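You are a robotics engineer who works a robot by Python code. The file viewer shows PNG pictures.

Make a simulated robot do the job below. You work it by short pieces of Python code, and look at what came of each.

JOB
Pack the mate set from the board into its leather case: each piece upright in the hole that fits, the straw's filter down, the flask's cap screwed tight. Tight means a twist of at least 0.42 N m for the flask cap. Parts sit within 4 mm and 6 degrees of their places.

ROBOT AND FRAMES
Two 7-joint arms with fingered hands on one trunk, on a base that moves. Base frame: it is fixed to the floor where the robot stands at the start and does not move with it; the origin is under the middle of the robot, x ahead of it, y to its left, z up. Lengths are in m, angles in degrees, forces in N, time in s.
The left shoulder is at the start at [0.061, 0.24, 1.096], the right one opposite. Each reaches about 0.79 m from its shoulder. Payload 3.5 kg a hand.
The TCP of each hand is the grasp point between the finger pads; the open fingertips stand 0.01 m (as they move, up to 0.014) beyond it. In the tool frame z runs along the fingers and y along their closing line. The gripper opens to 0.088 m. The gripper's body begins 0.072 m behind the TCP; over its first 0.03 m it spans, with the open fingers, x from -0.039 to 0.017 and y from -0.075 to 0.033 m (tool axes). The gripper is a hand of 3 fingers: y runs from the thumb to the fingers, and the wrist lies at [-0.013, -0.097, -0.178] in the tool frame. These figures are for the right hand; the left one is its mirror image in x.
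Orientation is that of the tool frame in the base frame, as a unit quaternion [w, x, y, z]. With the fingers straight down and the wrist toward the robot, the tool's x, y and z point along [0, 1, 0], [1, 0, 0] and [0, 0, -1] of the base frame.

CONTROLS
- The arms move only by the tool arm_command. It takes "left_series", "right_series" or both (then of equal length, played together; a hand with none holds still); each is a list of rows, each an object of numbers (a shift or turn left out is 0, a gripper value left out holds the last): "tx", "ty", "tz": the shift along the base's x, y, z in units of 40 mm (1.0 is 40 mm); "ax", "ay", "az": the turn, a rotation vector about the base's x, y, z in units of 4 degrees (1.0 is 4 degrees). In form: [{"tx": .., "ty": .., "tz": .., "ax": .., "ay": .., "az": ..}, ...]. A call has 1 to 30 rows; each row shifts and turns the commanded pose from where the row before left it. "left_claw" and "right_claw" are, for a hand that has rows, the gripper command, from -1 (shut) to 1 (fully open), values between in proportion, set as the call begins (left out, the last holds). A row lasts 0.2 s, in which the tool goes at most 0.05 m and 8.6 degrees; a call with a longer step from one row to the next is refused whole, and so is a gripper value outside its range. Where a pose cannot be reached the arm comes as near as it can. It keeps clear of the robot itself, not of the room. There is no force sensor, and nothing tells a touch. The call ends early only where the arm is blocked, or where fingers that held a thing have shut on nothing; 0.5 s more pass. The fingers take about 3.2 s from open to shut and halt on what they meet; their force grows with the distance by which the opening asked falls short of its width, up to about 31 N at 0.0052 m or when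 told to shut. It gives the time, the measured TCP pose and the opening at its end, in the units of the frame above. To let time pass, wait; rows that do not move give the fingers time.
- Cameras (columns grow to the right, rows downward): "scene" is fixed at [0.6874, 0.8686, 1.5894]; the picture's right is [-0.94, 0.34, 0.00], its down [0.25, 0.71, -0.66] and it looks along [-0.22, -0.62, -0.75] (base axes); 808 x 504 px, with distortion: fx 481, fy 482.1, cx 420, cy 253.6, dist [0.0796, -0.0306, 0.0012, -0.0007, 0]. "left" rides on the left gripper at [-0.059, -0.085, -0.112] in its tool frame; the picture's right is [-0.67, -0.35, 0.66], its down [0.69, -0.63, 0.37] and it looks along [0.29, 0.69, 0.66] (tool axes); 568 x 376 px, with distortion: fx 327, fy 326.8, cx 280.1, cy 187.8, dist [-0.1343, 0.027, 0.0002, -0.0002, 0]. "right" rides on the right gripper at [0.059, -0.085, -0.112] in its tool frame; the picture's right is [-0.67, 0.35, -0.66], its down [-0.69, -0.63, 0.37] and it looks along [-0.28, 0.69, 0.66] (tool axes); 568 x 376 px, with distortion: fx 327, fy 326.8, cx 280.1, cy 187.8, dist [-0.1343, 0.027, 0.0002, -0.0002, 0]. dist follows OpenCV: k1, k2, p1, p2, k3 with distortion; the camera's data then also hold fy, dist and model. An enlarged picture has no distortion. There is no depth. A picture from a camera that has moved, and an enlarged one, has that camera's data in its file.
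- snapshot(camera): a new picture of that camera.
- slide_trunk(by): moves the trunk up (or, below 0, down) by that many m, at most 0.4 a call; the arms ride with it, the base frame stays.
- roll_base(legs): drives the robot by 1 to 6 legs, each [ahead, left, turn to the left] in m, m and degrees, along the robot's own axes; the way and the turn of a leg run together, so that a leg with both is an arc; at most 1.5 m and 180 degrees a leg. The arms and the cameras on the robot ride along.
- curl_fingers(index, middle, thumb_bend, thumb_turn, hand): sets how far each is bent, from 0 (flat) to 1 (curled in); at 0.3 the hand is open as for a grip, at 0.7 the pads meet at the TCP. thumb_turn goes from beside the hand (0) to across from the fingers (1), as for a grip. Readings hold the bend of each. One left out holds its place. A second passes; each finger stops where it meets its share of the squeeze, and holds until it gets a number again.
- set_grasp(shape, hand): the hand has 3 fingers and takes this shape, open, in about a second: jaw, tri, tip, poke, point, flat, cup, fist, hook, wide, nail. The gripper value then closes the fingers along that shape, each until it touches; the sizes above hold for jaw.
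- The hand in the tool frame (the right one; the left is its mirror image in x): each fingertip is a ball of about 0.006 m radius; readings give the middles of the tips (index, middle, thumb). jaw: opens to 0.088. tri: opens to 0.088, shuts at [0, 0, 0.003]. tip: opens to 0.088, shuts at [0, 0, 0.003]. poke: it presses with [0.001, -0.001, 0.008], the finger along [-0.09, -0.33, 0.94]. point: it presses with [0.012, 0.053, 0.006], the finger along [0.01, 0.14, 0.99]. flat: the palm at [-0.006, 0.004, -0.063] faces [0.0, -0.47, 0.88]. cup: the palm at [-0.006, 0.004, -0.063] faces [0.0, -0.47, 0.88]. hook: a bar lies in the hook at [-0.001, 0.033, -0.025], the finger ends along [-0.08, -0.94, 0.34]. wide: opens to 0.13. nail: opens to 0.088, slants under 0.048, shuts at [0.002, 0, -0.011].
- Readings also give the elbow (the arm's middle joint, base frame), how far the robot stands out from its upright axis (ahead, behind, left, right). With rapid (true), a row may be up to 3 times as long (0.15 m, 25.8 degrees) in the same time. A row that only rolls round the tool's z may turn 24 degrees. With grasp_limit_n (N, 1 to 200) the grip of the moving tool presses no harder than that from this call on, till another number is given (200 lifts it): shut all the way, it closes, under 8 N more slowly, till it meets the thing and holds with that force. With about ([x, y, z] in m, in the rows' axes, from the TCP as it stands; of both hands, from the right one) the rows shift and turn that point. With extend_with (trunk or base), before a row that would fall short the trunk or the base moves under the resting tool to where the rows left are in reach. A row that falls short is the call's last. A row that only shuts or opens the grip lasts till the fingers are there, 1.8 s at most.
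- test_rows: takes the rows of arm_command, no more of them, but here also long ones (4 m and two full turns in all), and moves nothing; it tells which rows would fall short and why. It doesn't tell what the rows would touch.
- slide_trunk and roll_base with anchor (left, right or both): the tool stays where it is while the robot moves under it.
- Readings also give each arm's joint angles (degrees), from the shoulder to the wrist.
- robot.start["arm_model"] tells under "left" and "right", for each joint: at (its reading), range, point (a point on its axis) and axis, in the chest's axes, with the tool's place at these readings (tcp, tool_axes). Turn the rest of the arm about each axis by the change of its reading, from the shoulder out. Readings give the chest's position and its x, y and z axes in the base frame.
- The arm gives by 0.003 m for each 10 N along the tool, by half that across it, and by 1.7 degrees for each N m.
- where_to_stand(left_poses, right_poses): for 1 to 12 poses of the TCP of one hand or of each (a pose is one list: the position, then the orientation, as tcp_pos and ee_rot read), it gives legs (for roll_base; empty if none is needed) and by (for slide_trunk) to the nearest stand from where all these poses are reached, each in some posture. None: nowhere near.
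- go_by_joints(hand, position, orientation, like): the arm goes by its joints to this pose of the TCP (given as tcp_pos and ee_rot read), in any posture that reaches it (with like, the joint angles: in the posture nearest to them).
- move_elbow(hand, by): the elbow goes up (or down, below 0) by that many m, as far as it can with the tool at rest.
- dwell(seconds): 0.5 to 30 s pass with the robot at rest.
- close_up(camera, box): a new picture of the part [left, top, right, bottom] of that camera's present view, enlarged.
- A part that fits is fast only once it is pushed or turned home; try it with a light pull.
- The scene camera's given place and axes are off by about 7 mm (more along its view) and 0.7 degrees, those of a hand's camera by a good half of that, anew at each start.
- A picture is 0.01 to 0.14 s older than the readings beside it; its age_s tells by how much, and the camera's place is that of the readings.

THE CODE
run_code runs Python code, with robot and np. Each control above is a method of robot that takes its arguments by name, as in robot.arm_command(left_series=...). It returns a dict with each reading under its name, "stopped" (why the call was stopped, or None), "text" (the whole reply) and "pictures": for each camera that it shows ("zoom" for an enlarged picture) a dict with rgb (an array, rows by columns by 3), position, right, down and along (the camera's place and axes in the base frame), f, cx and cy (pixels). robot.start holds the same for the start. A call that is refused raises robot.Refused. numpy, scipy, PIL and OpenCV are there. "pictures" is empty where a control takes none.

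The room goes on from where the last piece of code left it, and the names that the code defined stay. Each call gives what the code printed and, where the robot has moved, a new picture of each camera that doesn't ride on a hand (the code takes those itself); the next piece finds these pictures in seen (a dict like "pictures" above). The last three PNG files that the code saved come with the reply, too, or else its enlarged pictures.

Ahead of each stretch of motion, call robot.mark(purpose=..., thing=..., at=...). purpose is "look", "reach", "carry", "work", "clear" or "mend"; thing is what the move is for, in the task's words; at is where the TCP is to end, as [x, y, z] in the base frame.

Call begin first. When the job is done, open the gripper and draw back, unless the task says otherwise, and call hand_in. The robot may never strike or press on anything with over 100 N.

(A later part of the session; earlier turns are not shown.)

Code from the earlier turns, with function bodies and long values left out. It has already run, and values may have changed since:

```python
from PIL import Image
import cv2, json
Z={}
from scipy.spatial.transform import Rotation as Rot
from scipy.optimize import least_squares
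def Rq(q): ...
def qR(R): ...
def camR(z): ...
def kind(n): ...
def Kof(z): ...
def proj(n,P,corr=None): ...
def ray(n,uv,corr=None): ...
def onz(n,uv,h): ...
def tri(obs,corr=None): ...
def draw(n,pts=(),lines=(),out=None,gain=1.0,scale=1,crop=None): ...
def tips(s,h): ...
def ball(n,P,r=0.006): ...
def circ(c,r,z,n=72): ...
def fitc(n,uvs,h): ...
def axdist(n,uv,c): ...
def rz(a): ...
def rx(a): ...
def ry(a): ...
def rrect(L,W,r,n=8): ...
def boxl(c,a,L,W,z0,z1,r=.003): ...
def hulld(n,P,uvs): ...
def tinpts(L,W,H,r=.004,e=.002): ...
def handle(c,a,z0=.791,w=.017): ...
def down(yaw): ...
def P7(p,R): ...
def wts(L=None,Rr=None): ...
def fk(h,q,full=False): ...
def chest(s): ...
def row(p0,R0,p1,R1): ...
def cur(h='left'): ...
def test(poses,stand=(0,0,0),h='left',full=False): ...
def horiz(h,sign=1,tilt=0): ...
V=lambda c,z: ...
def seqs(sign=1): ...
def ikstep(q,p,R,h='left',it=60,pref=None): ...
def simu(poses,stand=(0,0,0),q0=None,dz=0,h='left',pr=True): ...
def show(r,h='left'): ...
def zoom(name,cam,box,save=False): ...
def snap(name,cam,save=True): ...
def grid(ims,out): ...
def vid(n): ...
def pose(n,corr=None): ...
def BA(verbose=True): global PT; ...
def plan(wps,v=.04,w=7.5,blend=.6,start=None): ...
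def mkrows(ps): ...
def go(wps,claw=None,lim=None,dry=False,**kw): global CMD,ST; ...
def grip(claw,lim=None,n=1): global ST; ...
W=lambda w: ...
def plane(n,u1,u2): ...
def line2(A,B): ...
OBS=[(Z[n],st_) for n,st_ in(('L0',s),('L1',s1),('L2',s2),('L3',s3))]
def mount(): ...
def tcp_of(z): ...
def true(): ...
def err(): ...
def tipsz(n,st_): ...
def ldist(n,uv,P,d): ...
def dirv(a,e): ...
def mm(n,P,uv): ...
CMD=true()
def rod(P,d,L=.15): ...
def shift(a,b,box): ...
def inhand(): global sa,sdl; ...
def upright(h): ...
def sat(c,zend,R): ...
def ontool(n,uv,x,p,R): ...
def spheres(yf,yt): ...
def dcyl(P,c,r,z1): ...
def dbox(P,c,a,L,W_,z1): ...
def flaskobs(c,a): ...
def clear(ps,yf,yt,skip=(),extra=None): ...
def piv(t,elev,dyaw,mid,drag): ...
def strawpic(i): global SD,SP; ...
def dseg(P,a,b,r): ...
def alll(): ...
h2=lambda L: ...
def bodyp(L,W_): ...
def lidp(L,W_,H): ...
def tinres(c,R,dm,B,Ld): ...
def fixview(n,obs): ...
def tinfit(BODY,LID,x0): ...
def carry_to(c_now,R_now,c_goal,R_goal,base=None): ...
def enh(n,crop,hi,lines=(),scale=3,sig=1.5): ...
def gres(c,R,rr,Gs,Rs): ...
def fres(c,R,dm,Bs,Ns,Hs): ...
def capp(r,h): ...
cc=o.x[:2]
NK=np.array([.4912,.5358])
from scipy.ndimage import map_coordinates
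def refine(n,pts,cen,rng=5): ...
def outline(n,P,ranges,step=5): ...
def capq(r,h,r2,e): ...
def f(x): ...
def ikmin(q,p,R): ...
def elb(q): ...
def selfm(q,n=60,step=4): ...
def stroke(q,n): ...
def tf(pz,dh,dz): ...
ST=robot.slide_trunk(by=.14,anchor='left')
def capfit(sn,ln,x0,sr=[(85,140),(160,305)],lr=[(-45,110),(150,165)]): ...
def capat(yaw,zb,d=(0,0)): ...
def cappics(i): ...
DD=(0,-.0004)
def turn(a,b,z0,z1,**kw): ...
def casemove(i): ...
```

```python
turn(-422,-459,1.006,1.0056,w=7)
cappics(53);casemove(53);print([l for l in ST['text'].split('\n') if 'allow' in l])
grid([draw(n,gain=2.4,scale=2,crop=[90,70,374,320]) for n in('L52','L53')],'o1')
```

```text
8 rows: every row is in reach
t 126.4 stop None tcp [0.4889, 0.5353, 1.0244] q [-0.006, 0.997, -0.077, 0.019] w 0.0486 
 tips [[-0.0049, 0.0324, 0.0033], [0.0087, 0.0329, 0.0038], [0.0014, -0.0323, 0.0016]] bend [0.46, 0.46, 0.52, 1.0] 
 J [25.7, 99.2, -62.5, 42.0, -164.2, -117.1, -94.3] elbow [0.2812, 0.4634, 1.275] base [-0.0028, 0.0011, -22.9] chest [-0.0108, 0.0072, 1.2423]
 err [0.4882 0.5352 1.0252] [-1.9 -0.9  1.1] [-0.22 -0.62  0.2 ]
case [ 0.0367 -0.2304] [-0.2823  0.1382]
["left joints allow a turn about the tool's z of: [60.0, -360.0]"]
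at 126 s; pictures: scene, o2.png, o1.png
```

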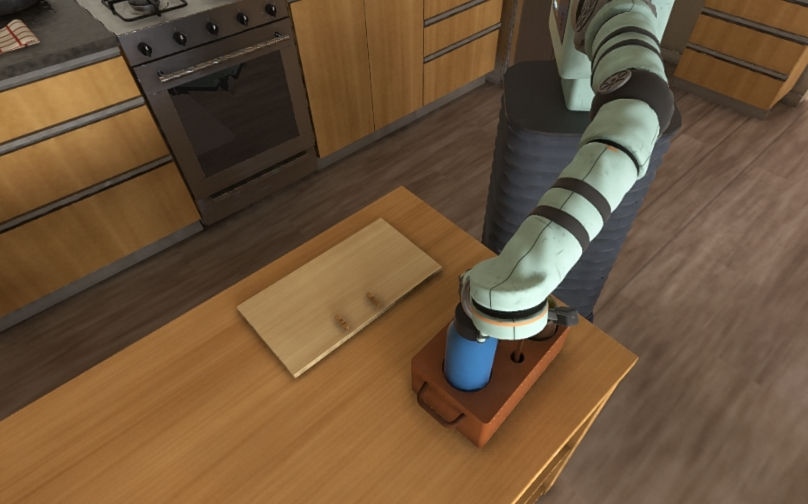

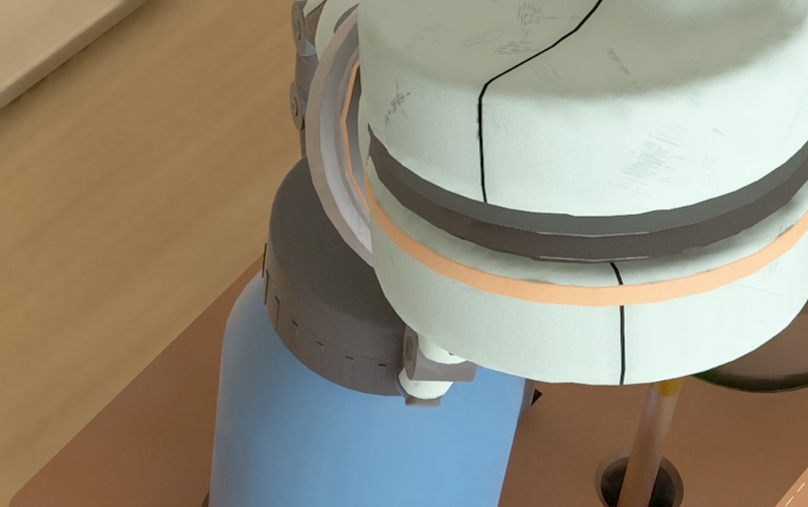

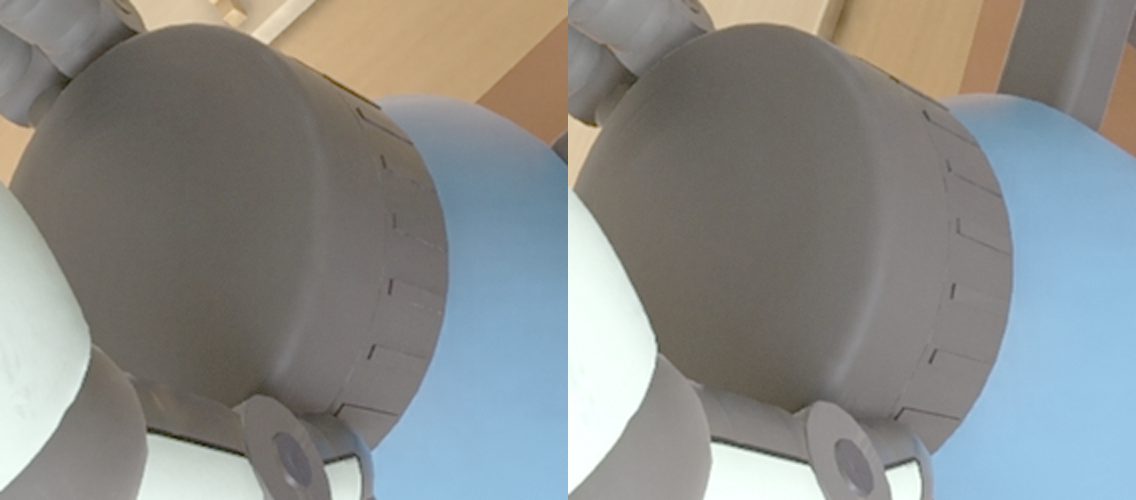

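```python
def edgepts(n,pts,cen,rng=9):
    return refine(n,pts,np.array(cen,float),rng)
ang={42:0,43:120,44:240,45:290,46:327,47:364,48:401,49:438,50:458,51:495,52:547,53:584}
# cap's lower edge against the blue flask, and the flask's shoulder outline, in the scene camera
fl=[(213,430),(217,370),(223,328),(236,300),(520,345),(521,385),(512,440),(503,480)]
def blue(n):
    im=Z[n]['rgb'].astype(np.float32);b=(im[...,2]-im[...,0])/(im.sum(2)+10);return cv2.GaussianBlur((b>.12).astype(np.float32),(0,0),2)
def reg(a,b,m):
    ys,xs=np.nonzero(m);f=lambda t:map_coordinates(b,[ys+t[1],xs+t[0]],order=1)-a[ys,xs]
    return min((least_squares(f,[0,y0],loss='cauchy',f_scale=.1,diff_step=None,x_scale=1,jac='3-point') for y0 in(.1,5.1,10.1,15.1)),key=lambda o:o.cost).x
b0=blue('S46');edge=(b0>.1)&(b0<.9);Y,Xg=np.mgrid[:507,:808]
mf=edge&(((Xg<245)&(Y>290))|((Xg>505)&(Y>325)))&(Y<490);mc=edge&(Xg>272)&(Xg<498)&(Y<410)&(Y>310)
def sink(i):
    b=blue(f'S{i}');tf_=reg(b0,b,mf);ys,xs=np.nonzero(mc);f=lambda t:map_coordinates(b,[ys+t[1],xs+t[0]],order=1)-b0[ys,xs]
    tc=min((least_squares(f,[.1,y0],loss='cauchy',f_scale=.1) for y0 in(-7,-3.5,.1,3.5,7,11)),key=lambda o:o.cost).x
    print(i,ang.get(i),tf_.round(1),tc.round(1),'sink mm',round((tc[1]-1.15*tf_[1])/2.3,2))
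for i in ang: sink(i)
p,R=tcp_of(Z['L37']);print([axdist('L37',u,cc) for u in[(262,112),(288,130),(245,102)]])
```

```text
42 0 [-1.3  2.2] [-1.3 -6.2] sink mm -3.79
43 120 [-3.3  1.7] [-3.7 -2.5] sink mm -1.9
44 240 [-0.6  0.2] [-0.6 -2.9] sink mm -1.36
45 290 [ 1.3 -0.6] [ 1.7 -1.4] sink mm -0.29
46 327 [ 0. -0.] [-0.  0.] sink mm 0.0
47 364 [-0.5  0.4] [-1.1  1.9] sink mm 0.63
48 401 [-2.5  3.9] [-2.9  4.9] sink mm 0.19
49 438 [-2.5  1.6] [-4.8  5.6] sink mm 1.63
50 458 [-2.6  1.7] [-4.6  6.1] sink mm 1.78
51 495 [-3.7  1.4] [-6.1  6.8] sink mm 2.23
52 547 [-2.3  1.7] [-4.1  6.5] sink mm 2.0
53 584 [-0.1  0.1] [-0.6  4.3] sink mm 1.85
[(-0.0277, 0.8071), (-0.0273, 0.7929), (-0.0275, 0.8149)]
at 126 s; pictures: none, as the robot has not moved
```

```python
def blueL(n):
    im=Z[n]['rgb'].astype(np.float32);b=(im[...,2]-im[...,0])/(im.sum(2)+10);return cv2.GaussianBlur((b>.03).astype(np.float32),(0,0),1.5)
ims=[]
for a,b in[(42,47),(43,51),(44,53),(51,53)]:
    A_,B_=[cv2.cvtColor(draw(f'L{i}',gain=2.2),cv2.COLOR_RGB2GRAY) for i in(a,b)];ims.append(np.dstack([A_*.5+127*blueL(f'L{a}'),B_*.5+127*blueL(f'L{b}'),B_*.5+127*blueL(f'L{b}')]).astype(np.uint8))
grid(ims,'o1')
grid([draw(f'L{i}',gain=1.8) for i in(43,51,44,53)],'o2')
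for i in ang: print(i,ang[i],tcp_of(Z[f'L{i}'])[0][2].round(4),[t['left_tcp_pos'][2] for z,t in OBS if np.allclose(z['position'],Z[f'L{i}']['position'])])
```

```text
42 0 1.0328 [1.031]
43 120 1.0306 [1.0306]
44 240 1.0298 [1.029]
45 290 1.0273 [1.0282]
46 327 1.0284 [1.0269]
47 364 1.0274 [1.028]
48 401 1.0268 [1.0269]
49 438 1.0276 [1.0263]
50 458 1.0262 [1.0258]
51 495 1.0255 [1.026]
52 547 1.0257 [1.0254]
53 584 1.0252 [1.0244]
at 126 s; pictures: o1.png, o2.png
```

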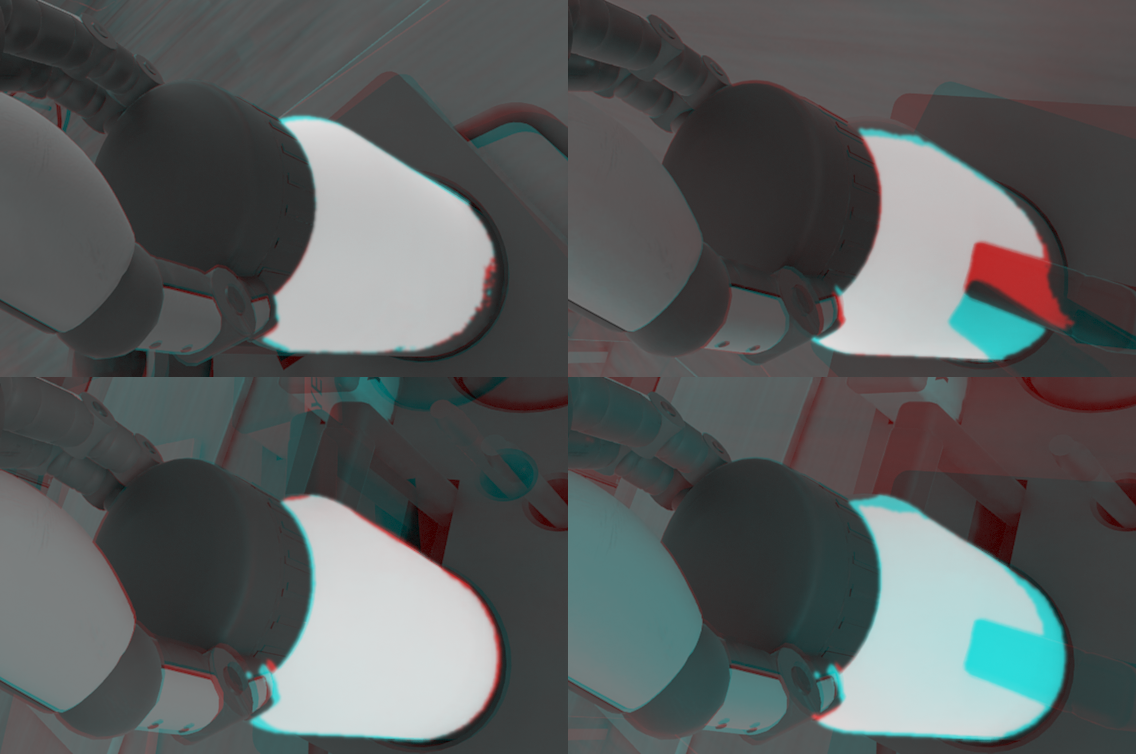

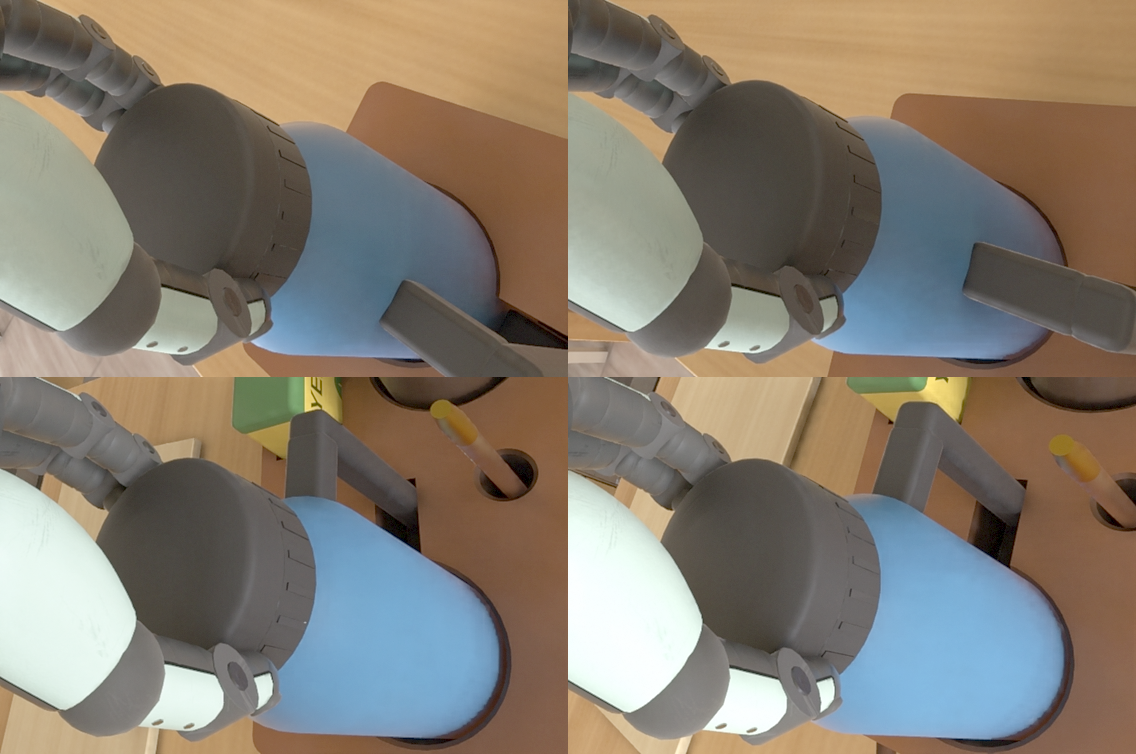

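```python
turn(-459,-496,1.0056,1.0052,w=6)
cappics(54);casemove(54);sink(54);print([l for l in ST['text'].split('\n') if 'allow' in l])
grid([draw(n,gain=2.4,scale=2,crop=[90,70,374,320]) for n in('L53','L54')],'o1')
```

```text
9 rows: every row is in reach
t 128.6 stop None tcp [0.4882, 0.5353, 1.0246] q [-0.001, 0.921, -0.388, 0.018] w 0.0491 
 tips [[-0.0049, 0.0324, 0.0033], [0.0092, 0.032, 0.0023], [-0.0002, -0.0318, 0.0025]] bend [0.46, 0.46, 0.51, 1.0] 
 J [50.5, 89.6, -85.2, 28.9, -164.5, -144.3, -109.4] elbow [0.3298, 0.4329, 1.2575] base [-0.0028, 0.0011, -22.9] chest [-0.0114, 0.0072, 1.2426]
 err [0.4889 0.5365 1.024 ] [-1.8 -0.1  0.3] [-0.31 -0.11  0.16]
case [ 0.0722 -0.2192] [-0.2343  0.1039]
54 None [ 1.8 -0.6] [1.  6.4] sink mm 3.08
["left joints allow a turn about the tool's z of: [10.0, -360.0]"]
at 129 s; pictures: scene, o2.png, o1.png
```

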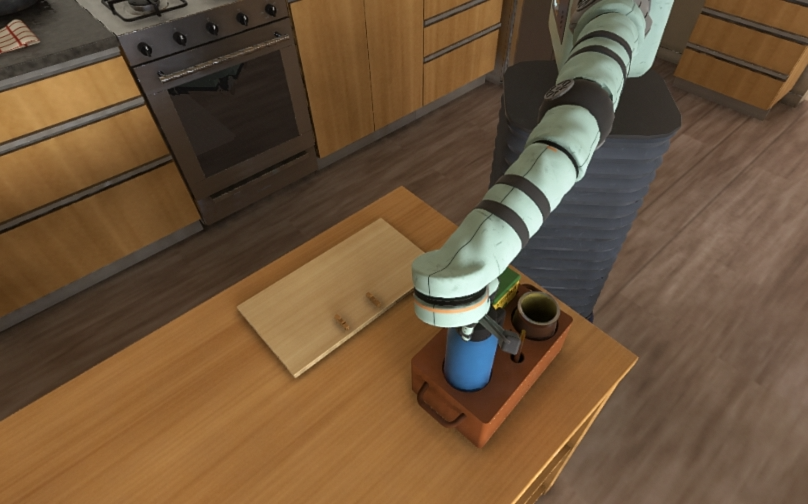

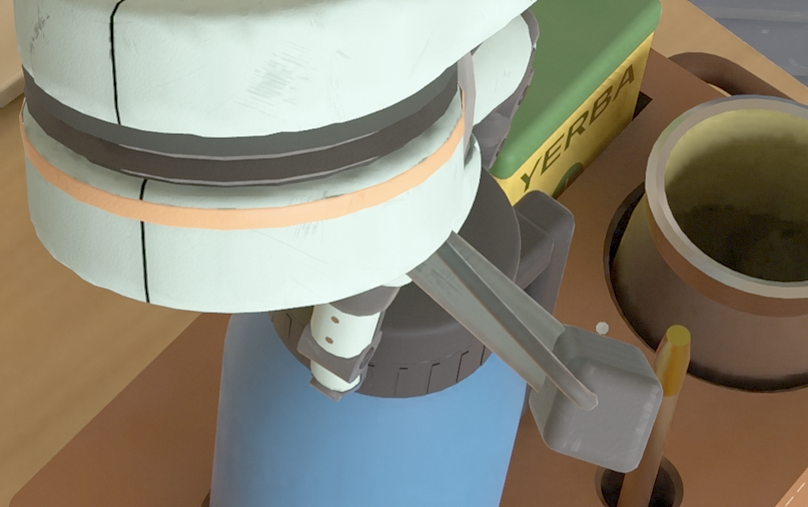

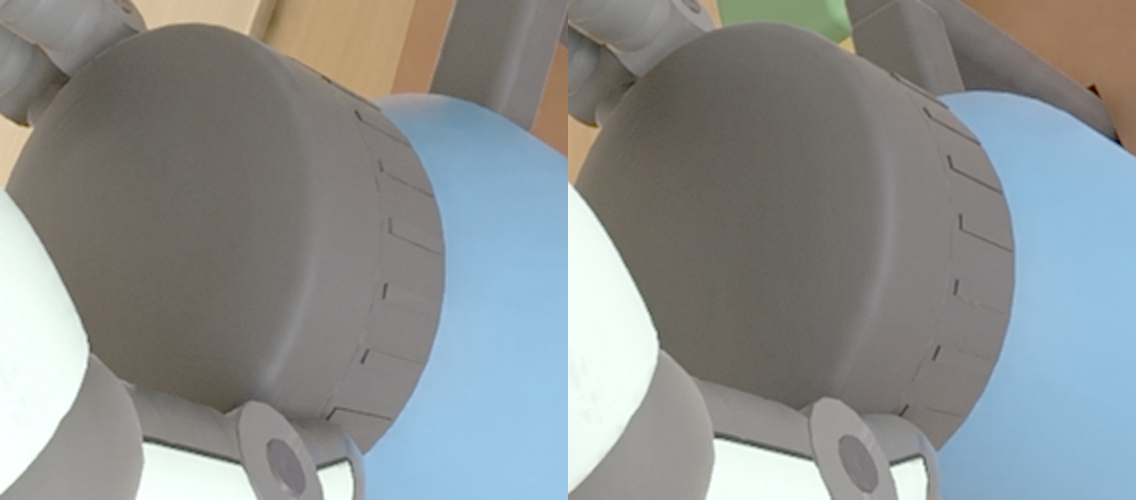

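```python
robot.mark(purpose='work',thing='flask cap',at=[float(NK[0]),float(NK[1]),1.025])
grip(W(.078))
Rfix=np.eye(3);ct=np.array([.0007,.0003,.0185]);DD=(.0003,-.0006)
ps=[CMD,capat(-492,1.007,DD)]+[capat(a,1.007,DD) for a in(-484,-470,-454,-438,-422,-406,-390,-374,-360,-348,-338,-330,-324,-321,-320)]
rows=mkrows(ps);t=robot.test_rows(left_series=rows)['text'];print(t)
if 'every' in t:
    try: ST=robot.arm_command(left_series=rows);CMD=ps[-1];show(ST);print(err())
    except robot.Refused as e: print(e);turn(-496,-320,1.007,1.007,w=8)
    cappics(55);casemove(55);sink(55);print([l for l in ST['text'].split('\n') if 'allow' in l]);print(test([capat(a,1.006,DD) for a in range(-327,-530,-7)]))
```

```text
t 130.5 stop None tcp [0.491, 0.5369, 1.0203] q [-0.004, 0.92, -0.391, 0.017] w 0.0774 
 tips [[-0.0045, 0.0451, 0.0031], [0.0095, 0.0448, 0.0032], [0.0015, -0.0461, 0.0024]] bend [0.34, 0.34, 0.36, 0.98] 
 J [51.0, 89.7, -86.0, 29.8, -165.4, -142.7, -110.4] elbow [0.3296, 0.4302, 1.2568] base [-0.0028, 0.0011, -22.9] chest [-0.0102, 0.0075, 1.2434]
 err [0.4907 0.5371 1.0213] [-0.   0.5 -2.4] [ 0.02 -0.17 -0.07]
every row is in reach
left fingertips at the last pose, as now bent (base frame): [[0.529, 0.559, 1.02], [0.52, 0.57, 1.02], [0.456, 0.505, 1.021]]
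t 134.7 stop None tcp [0.4927, 0.5349, 1.0231] q [-0.006, 0.424, 0.906, 0.001] w 0.0774 
 tips [[-0.0045, 0.0451, 0.0031], [0.0095, 0.0448, 0.0032], [0.0015, -0.0461, 0.0024]] bend [0.34, 0.34, 0.36, 0.98] 
 J [-0.6, 132.1, -57.4, 106.4, -127.1, 19.1, -77.8] elbow [0.2355, 0.4227, 1.4221] base [-0.0028, 0.0011, -22.9] chest [-0.0105, 0.008, 1.2435]
(array([0.493 , 0.5343, 1.0235]), array([ 1.3, -0.2, -2. ]), array([ 0.26,  0.47, -0.1 ]))
case [0.0416 0.1221] [-0.2158  0.0974]
55 None [-1.1  3.6] [-3.9 12.2] sink mm 3.49
["left joints allow a turn about the tool's z of: [180.0, -60.0]"]
every row is in reach
at 135 s; pictures: scene, o2.png, o1.png
```

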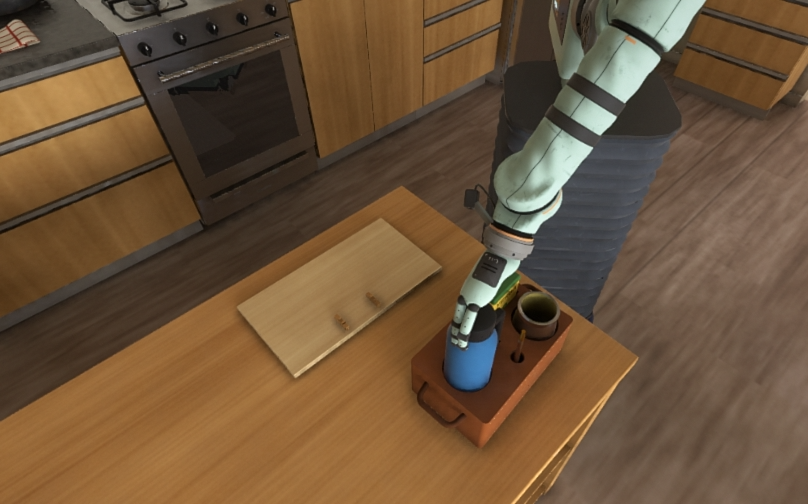

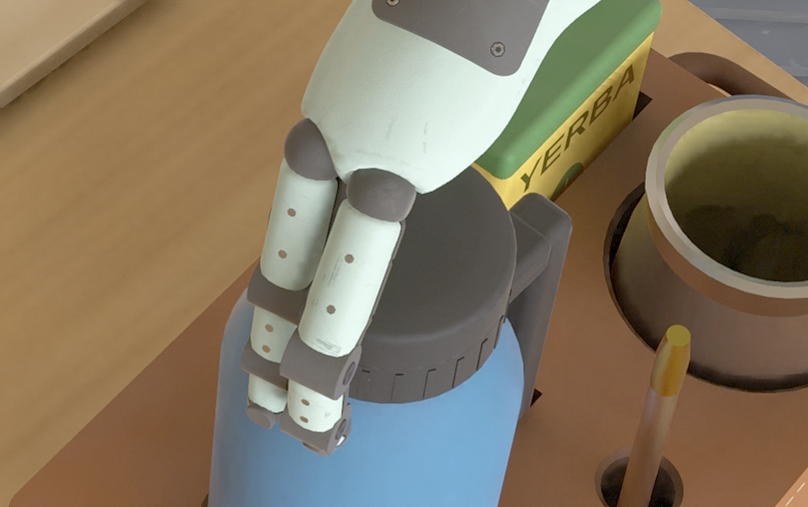

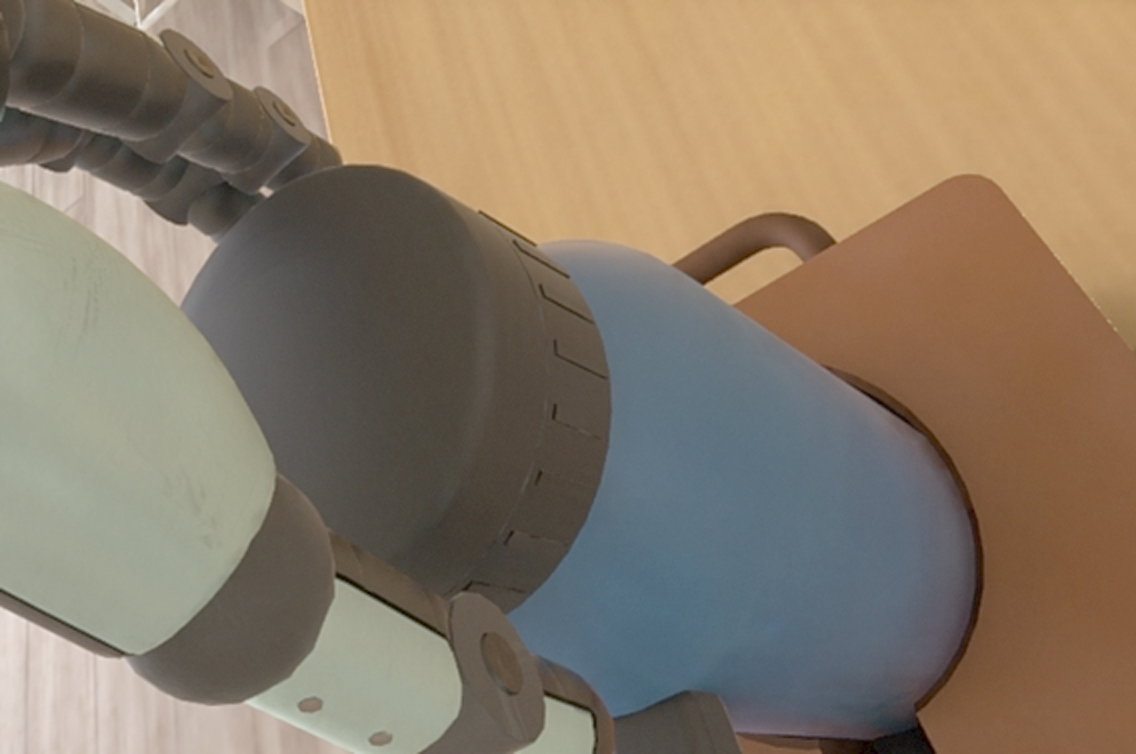

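```python
grip(-1,lim=28)
zoom('L56','left',[230,130,460,345])
ct=np.array([.0012,.0003,.0185]);DD=(.0003,-.0003)
turn(-320,-387,1.007,1.0055,w=8)
cappics(57);casemove(57);sink(57);print([l for l in ST['text'].split('\n') if 'allow' in l])
grid([draw(n,gain=2.4,scale=2,crop=[90,70,374,320]) for n in('L56','L57')],'o1')
```

```text
t 136.6 stop None tcp [0.4928, 0.5345, 1.0232] q [-0.005, 0.424, 0.906, 0.001] w 0.0448 
 tips [[-0.0056, 0.0332, 0.0035], [0.0087, 0.0334, 0.0023], [-0.0013, -0.0301, 0.0035]] bend [0.46, 0.45, 0.55, 0.99] 
 J [-0.5, 132.1, -57.4, 106.5, -127.3, 19.1, -77.7] elbow [0.2355, 0.4227, 1.4221] base [-0.0028, 0.0011, -22.9] chest [-0.0105, 0.0078, 1.2436]
 err [0.4931 0.5339 1.0237] [ 1.4 -0.5 -1.8] [ 0.29  0.44 -0.12]
11 rows: every row is in reach
t 139.1 stop None tcp [0.4908, 0.5332, 1.0212] q [-0.003, 0.852, 0.524, 0.002] w 0.0443 
 tips [[-0.0056, 0.0315, 0.0034], [0.0087, 0.0334, 0.0023], [0.0006, -0.0308, 0.0016]] bend [0.46, 0.45, 0.55, 1.0] 
 J [15.5, 123.1, -77.3, 84.3, -145.3, -44.6, -89.2] elbow [0.2265, 0.4568, 1.3817] base [-0.0028, 0.0011, -22.9] chest [-0.0109, 0.0082, 1.2435]
 err [0.4896 0.534  1.0217] [-1.1 -0.5 -2.3] [0.31 0.04 0.03]
case [-0.2098  0.2046] [-0.2479  0.1084]
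57 None [-6.7  2.5] [-10.5  11.8] sink mm 3.88
["left joints allow a turn about the tool's z of: [120.0, -360.0]"]
at 139 s; pictures: scene, o2.png, o1.png
```

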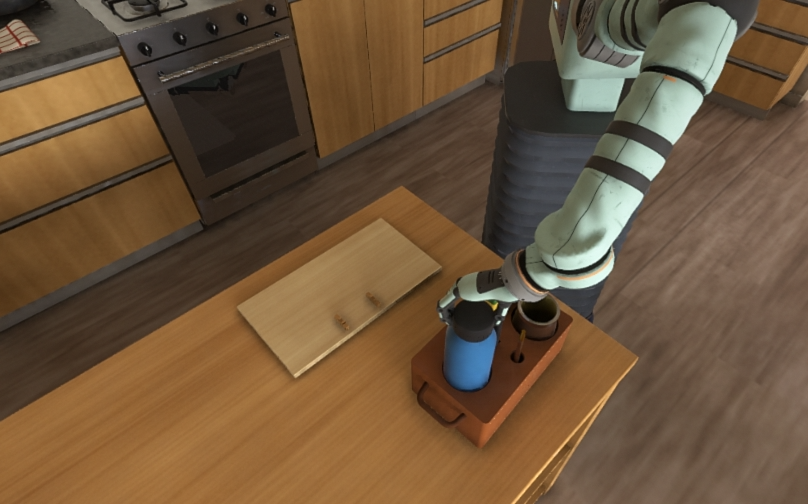

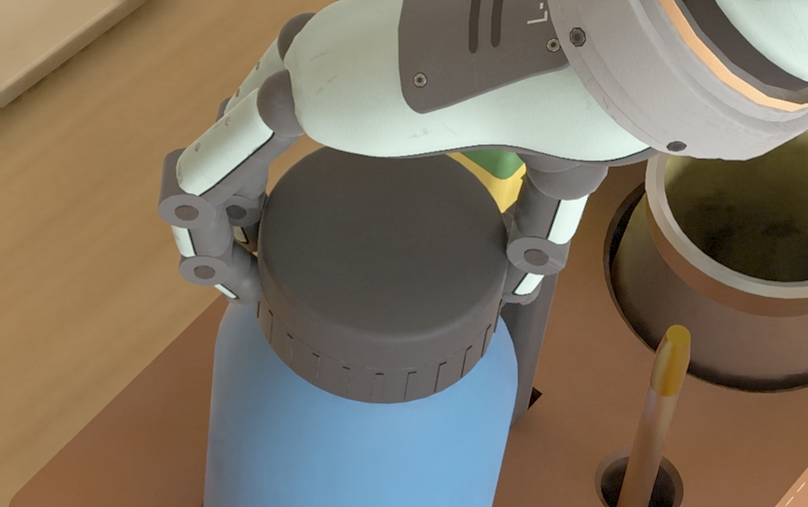

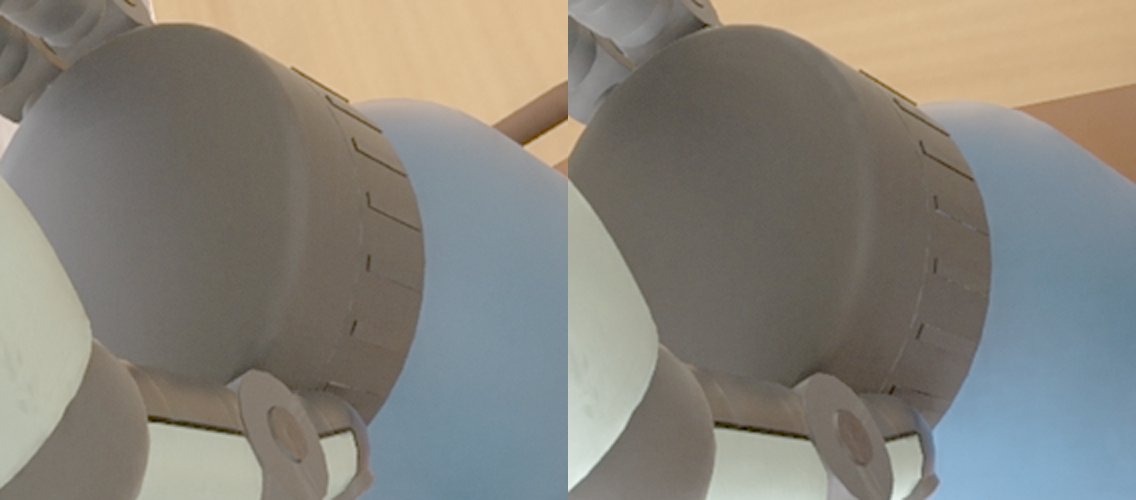

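```python
ct=np.array([.0025,.0003,.0185]);DD=(-.0005,.0007)
turn(-387,-424,1.0055,1.004,w=7)
cappics(58);casemove(58);sink(58);print([l for l in ST['text'].split('\n') if 'allow' in l])
grid([draw(n,gain=2.4,scale=2,crop=[90,70,374,320]) for n in('L57','L58')],'o1')
```

```text
8 rows: every row is in reach
t 141.2 stop None tcp [0.49, 0.5372, 1.0203] q [-0.002, 0.972, 0.235, 0.001] w 0.0439 
 tips [[-0.0044, 0.0317, 0.0033], [0.0106, 0.0316, 0.0027], [-0.0059, -0.03, 0.0018]] bend [0.46, 0.47, 0.55, 0.96] 
 J [17.6, 111.6, -72.1, 61.7, -153.0, -81.5, -91.2] elbow [0.2491, 0.4696, 1.3282] base [-0.0028, 0.0011, -22.9] chest [-0.0101, 0.0077, 1.2436]
 err [0.4899 0.5367 1.0212] [ 1.6  1.  -1.3] [ 0.18 -0.14  1.12]
case [-0.3255 -0.0177] [-0.2698  0.107 ]
58 None [-4.6 -0.6] [-6.4  9.4] sink mm 4.39
["left joints allow a turn about the tool's z of: [80.0, -360.0]"]
at 141 s; pictures: scene, o2.png, o1.png
```

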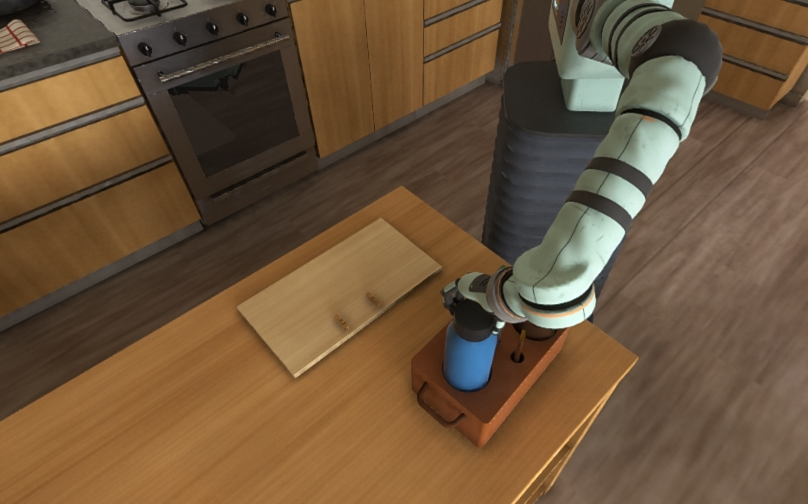

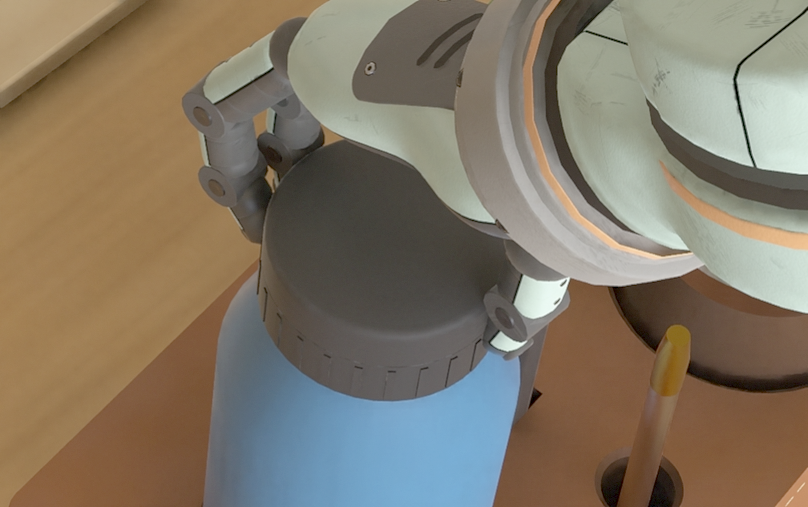

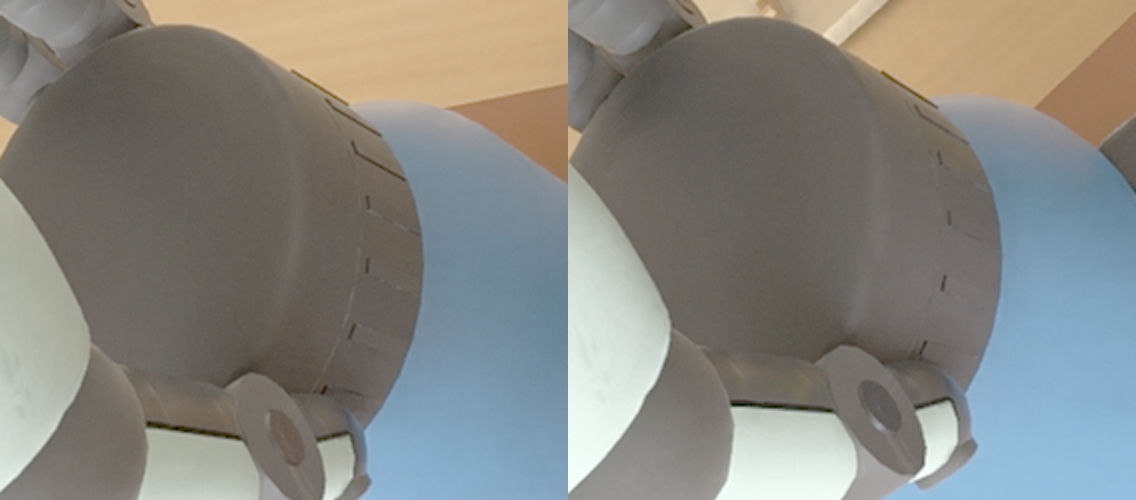

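```python
def yawerr():
    return np.degrees(Rot.from_matrix(cur()[1]@CMD[1].T).as_rotvec())[2].round(2),err()[2][2]
print(yawerr())
turn(-424,-431,1.004,1.0035,w=3);print(yawerr())
cappics(59);casemove(59);sink(59)
grid([draw(n,gain=2.4,scale=2,crop=[90,70,374,320]) for n in('L58','L59')],'o1')
Image.fromarray(np.vstack([draw(n,gain=2.6,scale=4,crop=[250,320,530,410]) for n in('S57','S58','S59')])).save('o3.png')
```

```text
(np.float64(1.18), np.float64(1.12))
5 rows: every row is in reach
t 142.5 stop None tcp [0.4884, 0.5354, 1.0215] q [0.0, 0.984, 0.177, 0.001] w 0.0439 
 tips [[-0.0044, 0.0317, 0.0033], [0.0095, 0.0318, 0.0029], [-0.0032, -0.0302, 0.0024]] bend [0.46, 0.46, 0.55, 0.99] 
 J [18.9, 108.9, -70.6, 57.2, -154.9, -88.8, -91.1] elbow [0.2538, 0.472, 1.316] base [-0.0028, 0.0011, -22.9] chest [-0.0108, 0.0078, 1.2436]
 err [0.4887 0.5358 1.0213] [ 0.4 -0.1 -0.7] [ 0.05 -0.07  1.44]
(np.float64(1.39), np.float64(1.44))
case [-0.3854  0.0183] [-0.2607  0.0985]
59 None [-6.5  1.4] [-8.6 10.6] sink mm 3.91
at 143 s; pictures: scene, o2.png, o1.png, o3.png
```

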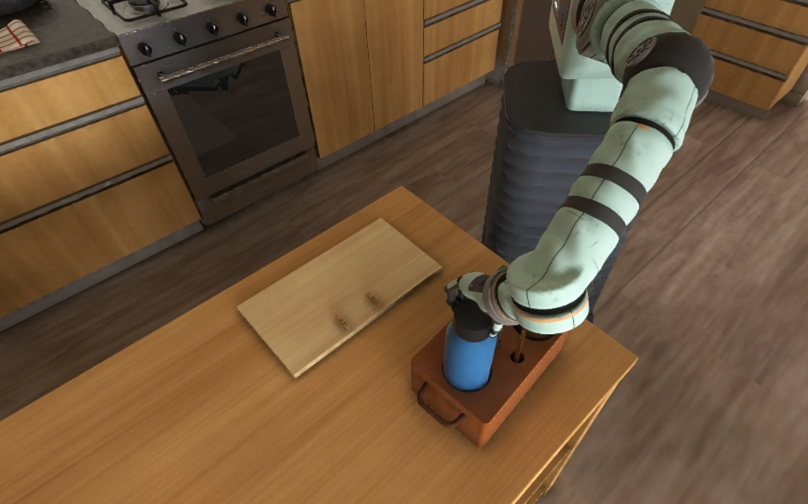

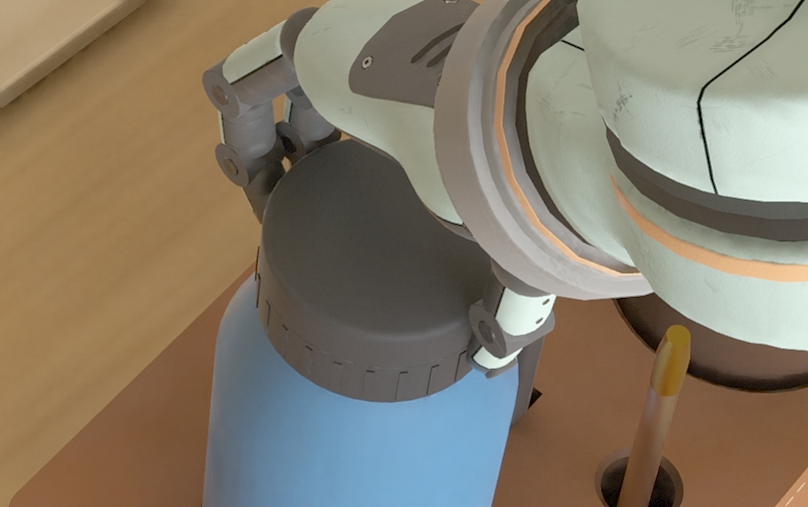

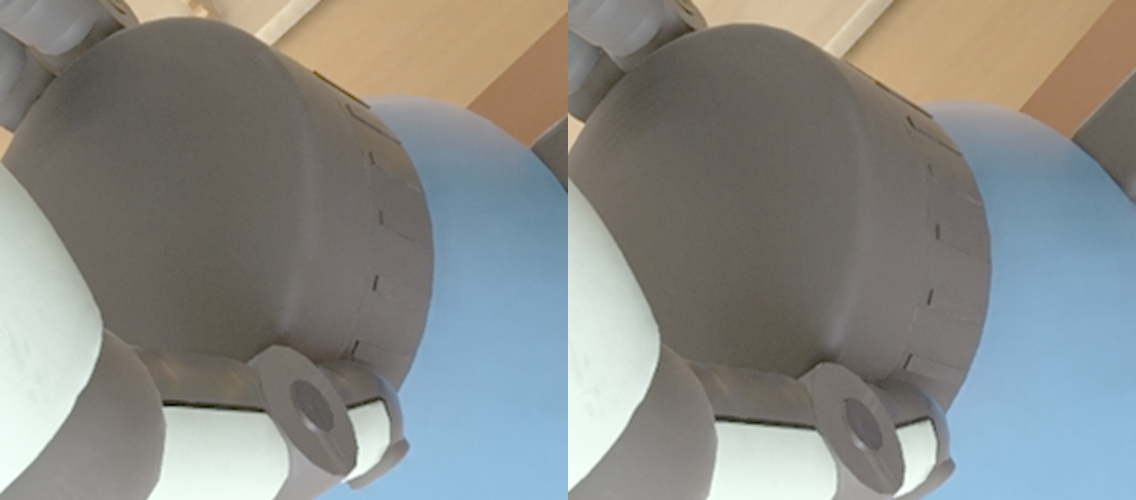

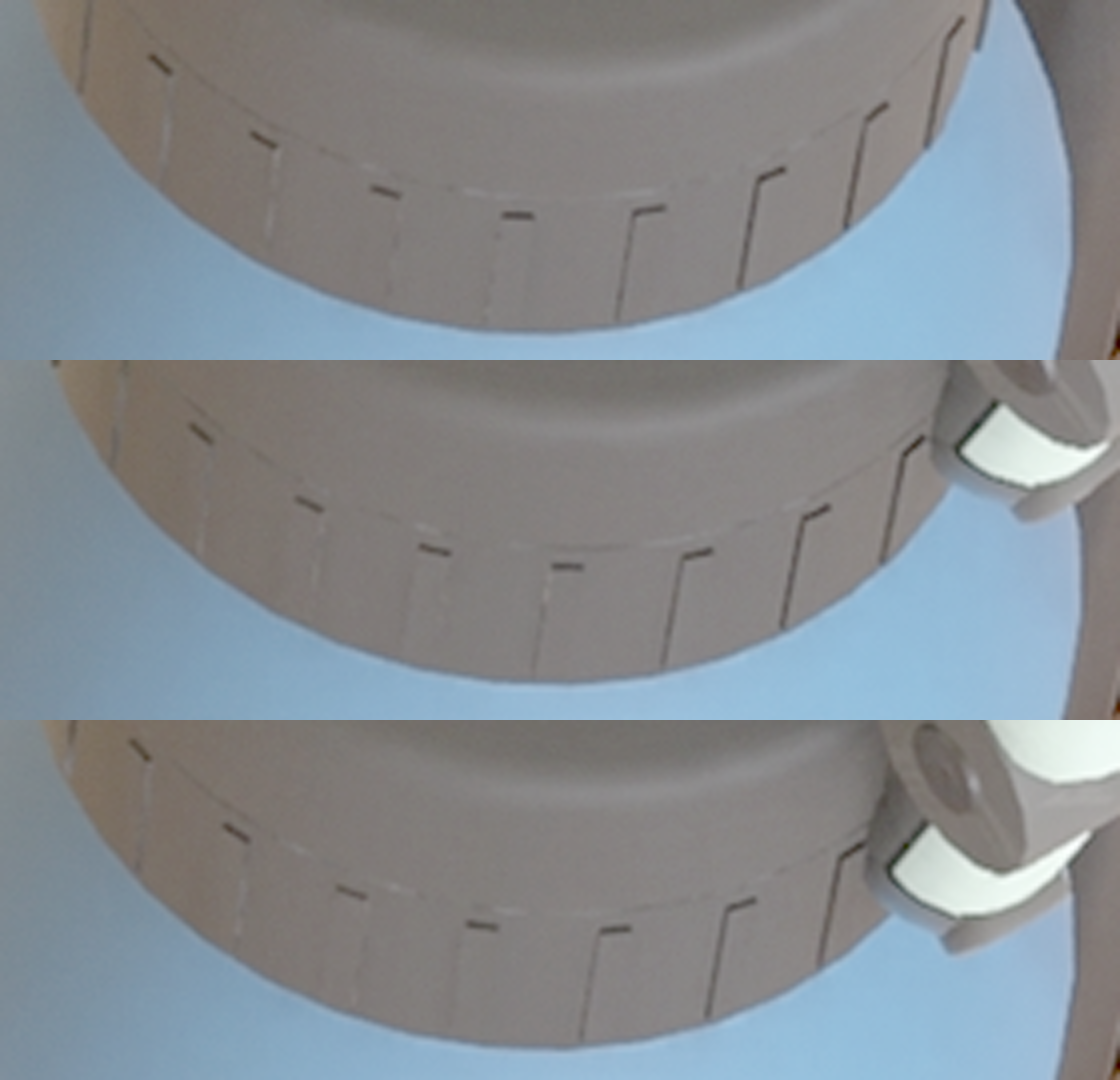

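```python
ST=robot.dwell(seconds=1.0);show(ST);print(yawerr())
cappics(60);casemove(60)
Image.fromarray(np.vstack([draw(n,gain=2.6,scale=4,crop=[250,320,530,410]) for n in('S59','S60')])).save('o3.png')
```

```text
t 143.5 stop None tcp [0.4882, 0.5353, 1.0215] q [0.0, 0.984, 0.179, 0.002] w 0.0439 
 tips [[-0.0044, 0.0317, 0.0033], [0.0091, 0.033, 0.0038], [-0.0017, -0.0305, 0.0022]] bend [0.46, 0.46, 0.55, 1.0] 
 J [18.8, 108.9, -70.6, 57.2, -154.8, -88.7, -91.1] elbow [0.2538, 0.472, 1.316] base [-0.0028, 0.0011, -22.9] chest [-0.0109, 0.0077, 1.2436]
(np.float64(1.62), np.float64(1.56))
case [-0.3719  0.0632] [-0.2557  0.0821]
at 144 s; pictures: scene, o2.png, o1.png, o3.png
```

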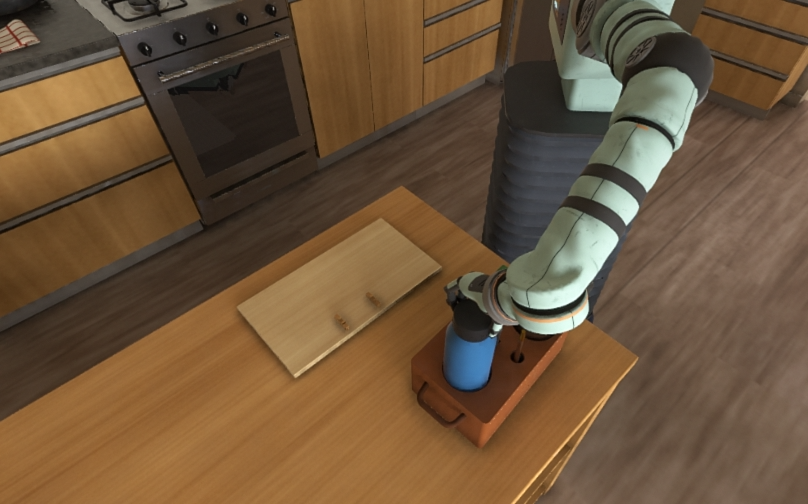

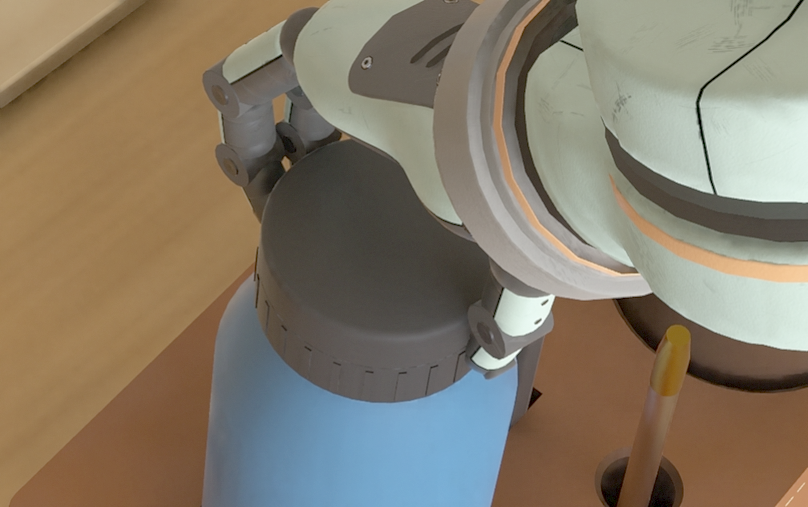

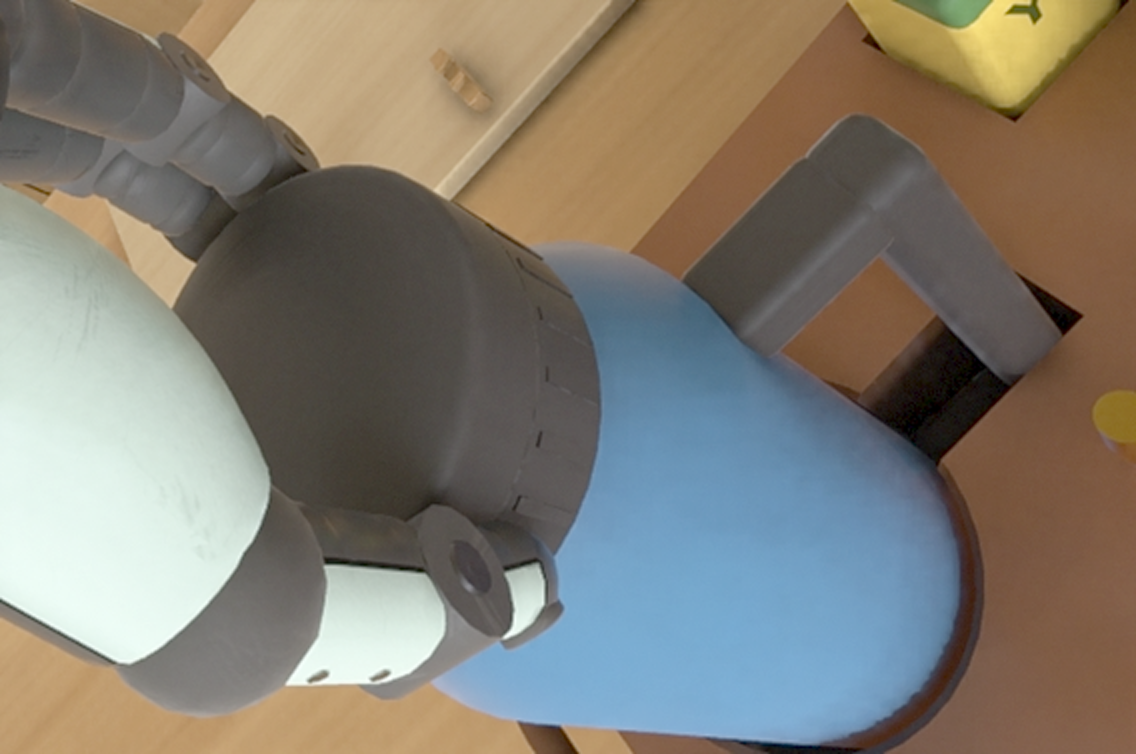

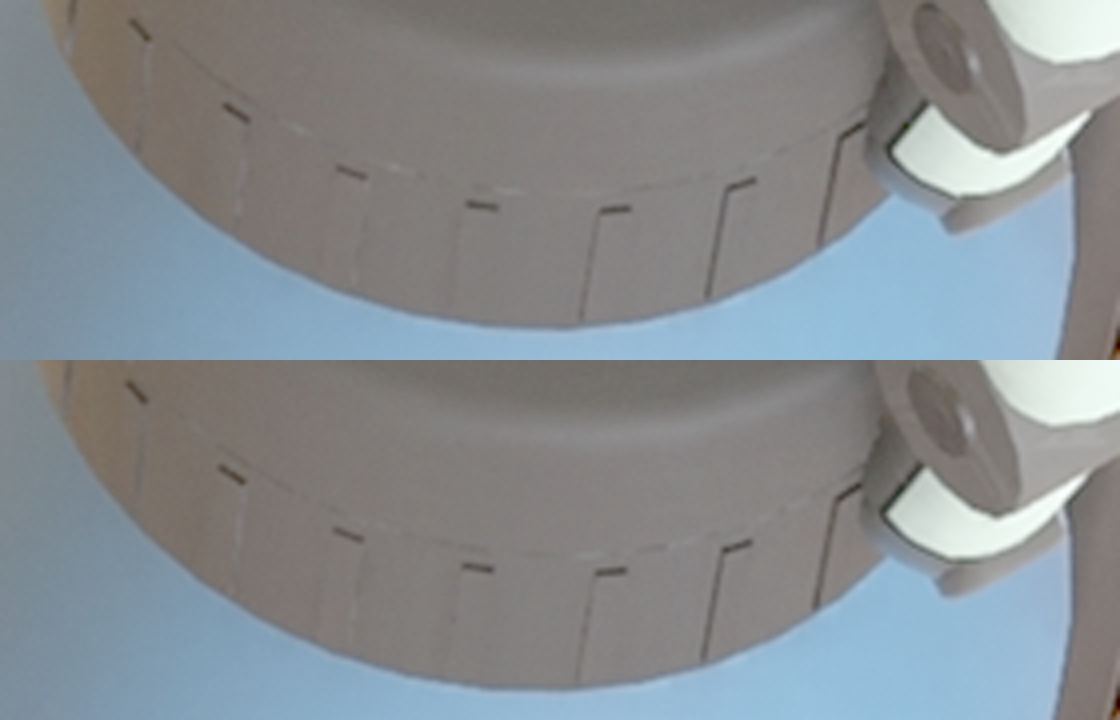

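```python
robot.mark(purpose='clear',thing='flask cap',at=[.42,.42,1.14])
grip(W(.076));print(yawerr())
cappics(61);casemove(61);sink(61)
Image.fromarray(np.vstack([draw(n,gain=2.6,scale=4,crop=[250,320,530,410]) for n in('S60','S61')])).save('o3.png')
p,R=CMD
for q,y in[((.44,.36,1.14),-50),((.42,.40,1.14),-60),((.40,.44,1.15),-70)]:
    Wf=[(p+[0,0,.06],R),(np.array(q),down(y))];print(test(Wf));simu(Wf)
```

```text
t 145.0 stop None tcp [0.4883, 0.5357, 1.0188] q [-0.002, 0.987, 0.163, 0.0] w 0.0776 
 tips [[-0.0047, 0.0438, 0.0038], [0.0091, 0.0443, 0.0043], [-0.0004, -0.0445, 0.0017]] bend [0.35, 0.35, 0.35, 0.98] 
 J [19.2, 108.4, -70.4, 56.6, -155.5, -90.1, -91.4] elbow [0.256, 0.4734, 1.316] base [-0.0028, 0.0011, -22.9] chest [-0.0104, 0.0084, 1.2435]
 err [0.4872 0.5356 1.0197] [-1.  -0.4 -2.3] [ 0.12  0.06 -0.2 ]
(np.float64(-0.24), np.float64(-0.2))
case [-0.39    0.2812] [-0.2476  0.0958]
61 None [-7.7  1.3] [-11.9  14.8] sink mm 5.81
left hand would fall short: row 2 (row 2: joint 2, 5 at its end (1 is at the shoulder); short by 0.004 m and 0.0 degrees; another posture of the arm reaches the last pose; with extend_with the robot looks for a place from which th
    [  20.  113.  -67.   56. -154.  -97.  -84.] err 0.000 elbow [0.25 0.47 1.34] wrist [0.47 0.63 1.26]
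    [  23.  147.  -64.  116. -158.  -47.  -80.] err 0.007 elbow [0.16 0.4  1.48] wrist [0.39 0.44 1.31]
every row is in reach
    [  20.  113.  -67.   56. -154.  -97.  -84.] err 0.000 elbow [0.25 0.47 1.34] wrist [0.47 0.63 1.26]
    [  19.  147.  -69.  109. -149.  -63.  -92.] err 0.003 elbow [0.17 0.4  1.48] wrist [0.38 0.49 1.31]
every row is in reach
    [  20.  113.  -67.   56. -154.  -97.  -84.] err 0.000 elbow [0.25 0.47 1.34] wrist [0.47 0.63 1.26]
    [  15.  146.  -73.  100. -144.  -80.  -98.] err 0.000 elbow [0.17 0.4  1.47] wrist [0.38 0.54 1.33]
at 145 s; pictures: scene, o2.png, o1.png, o3.png
```

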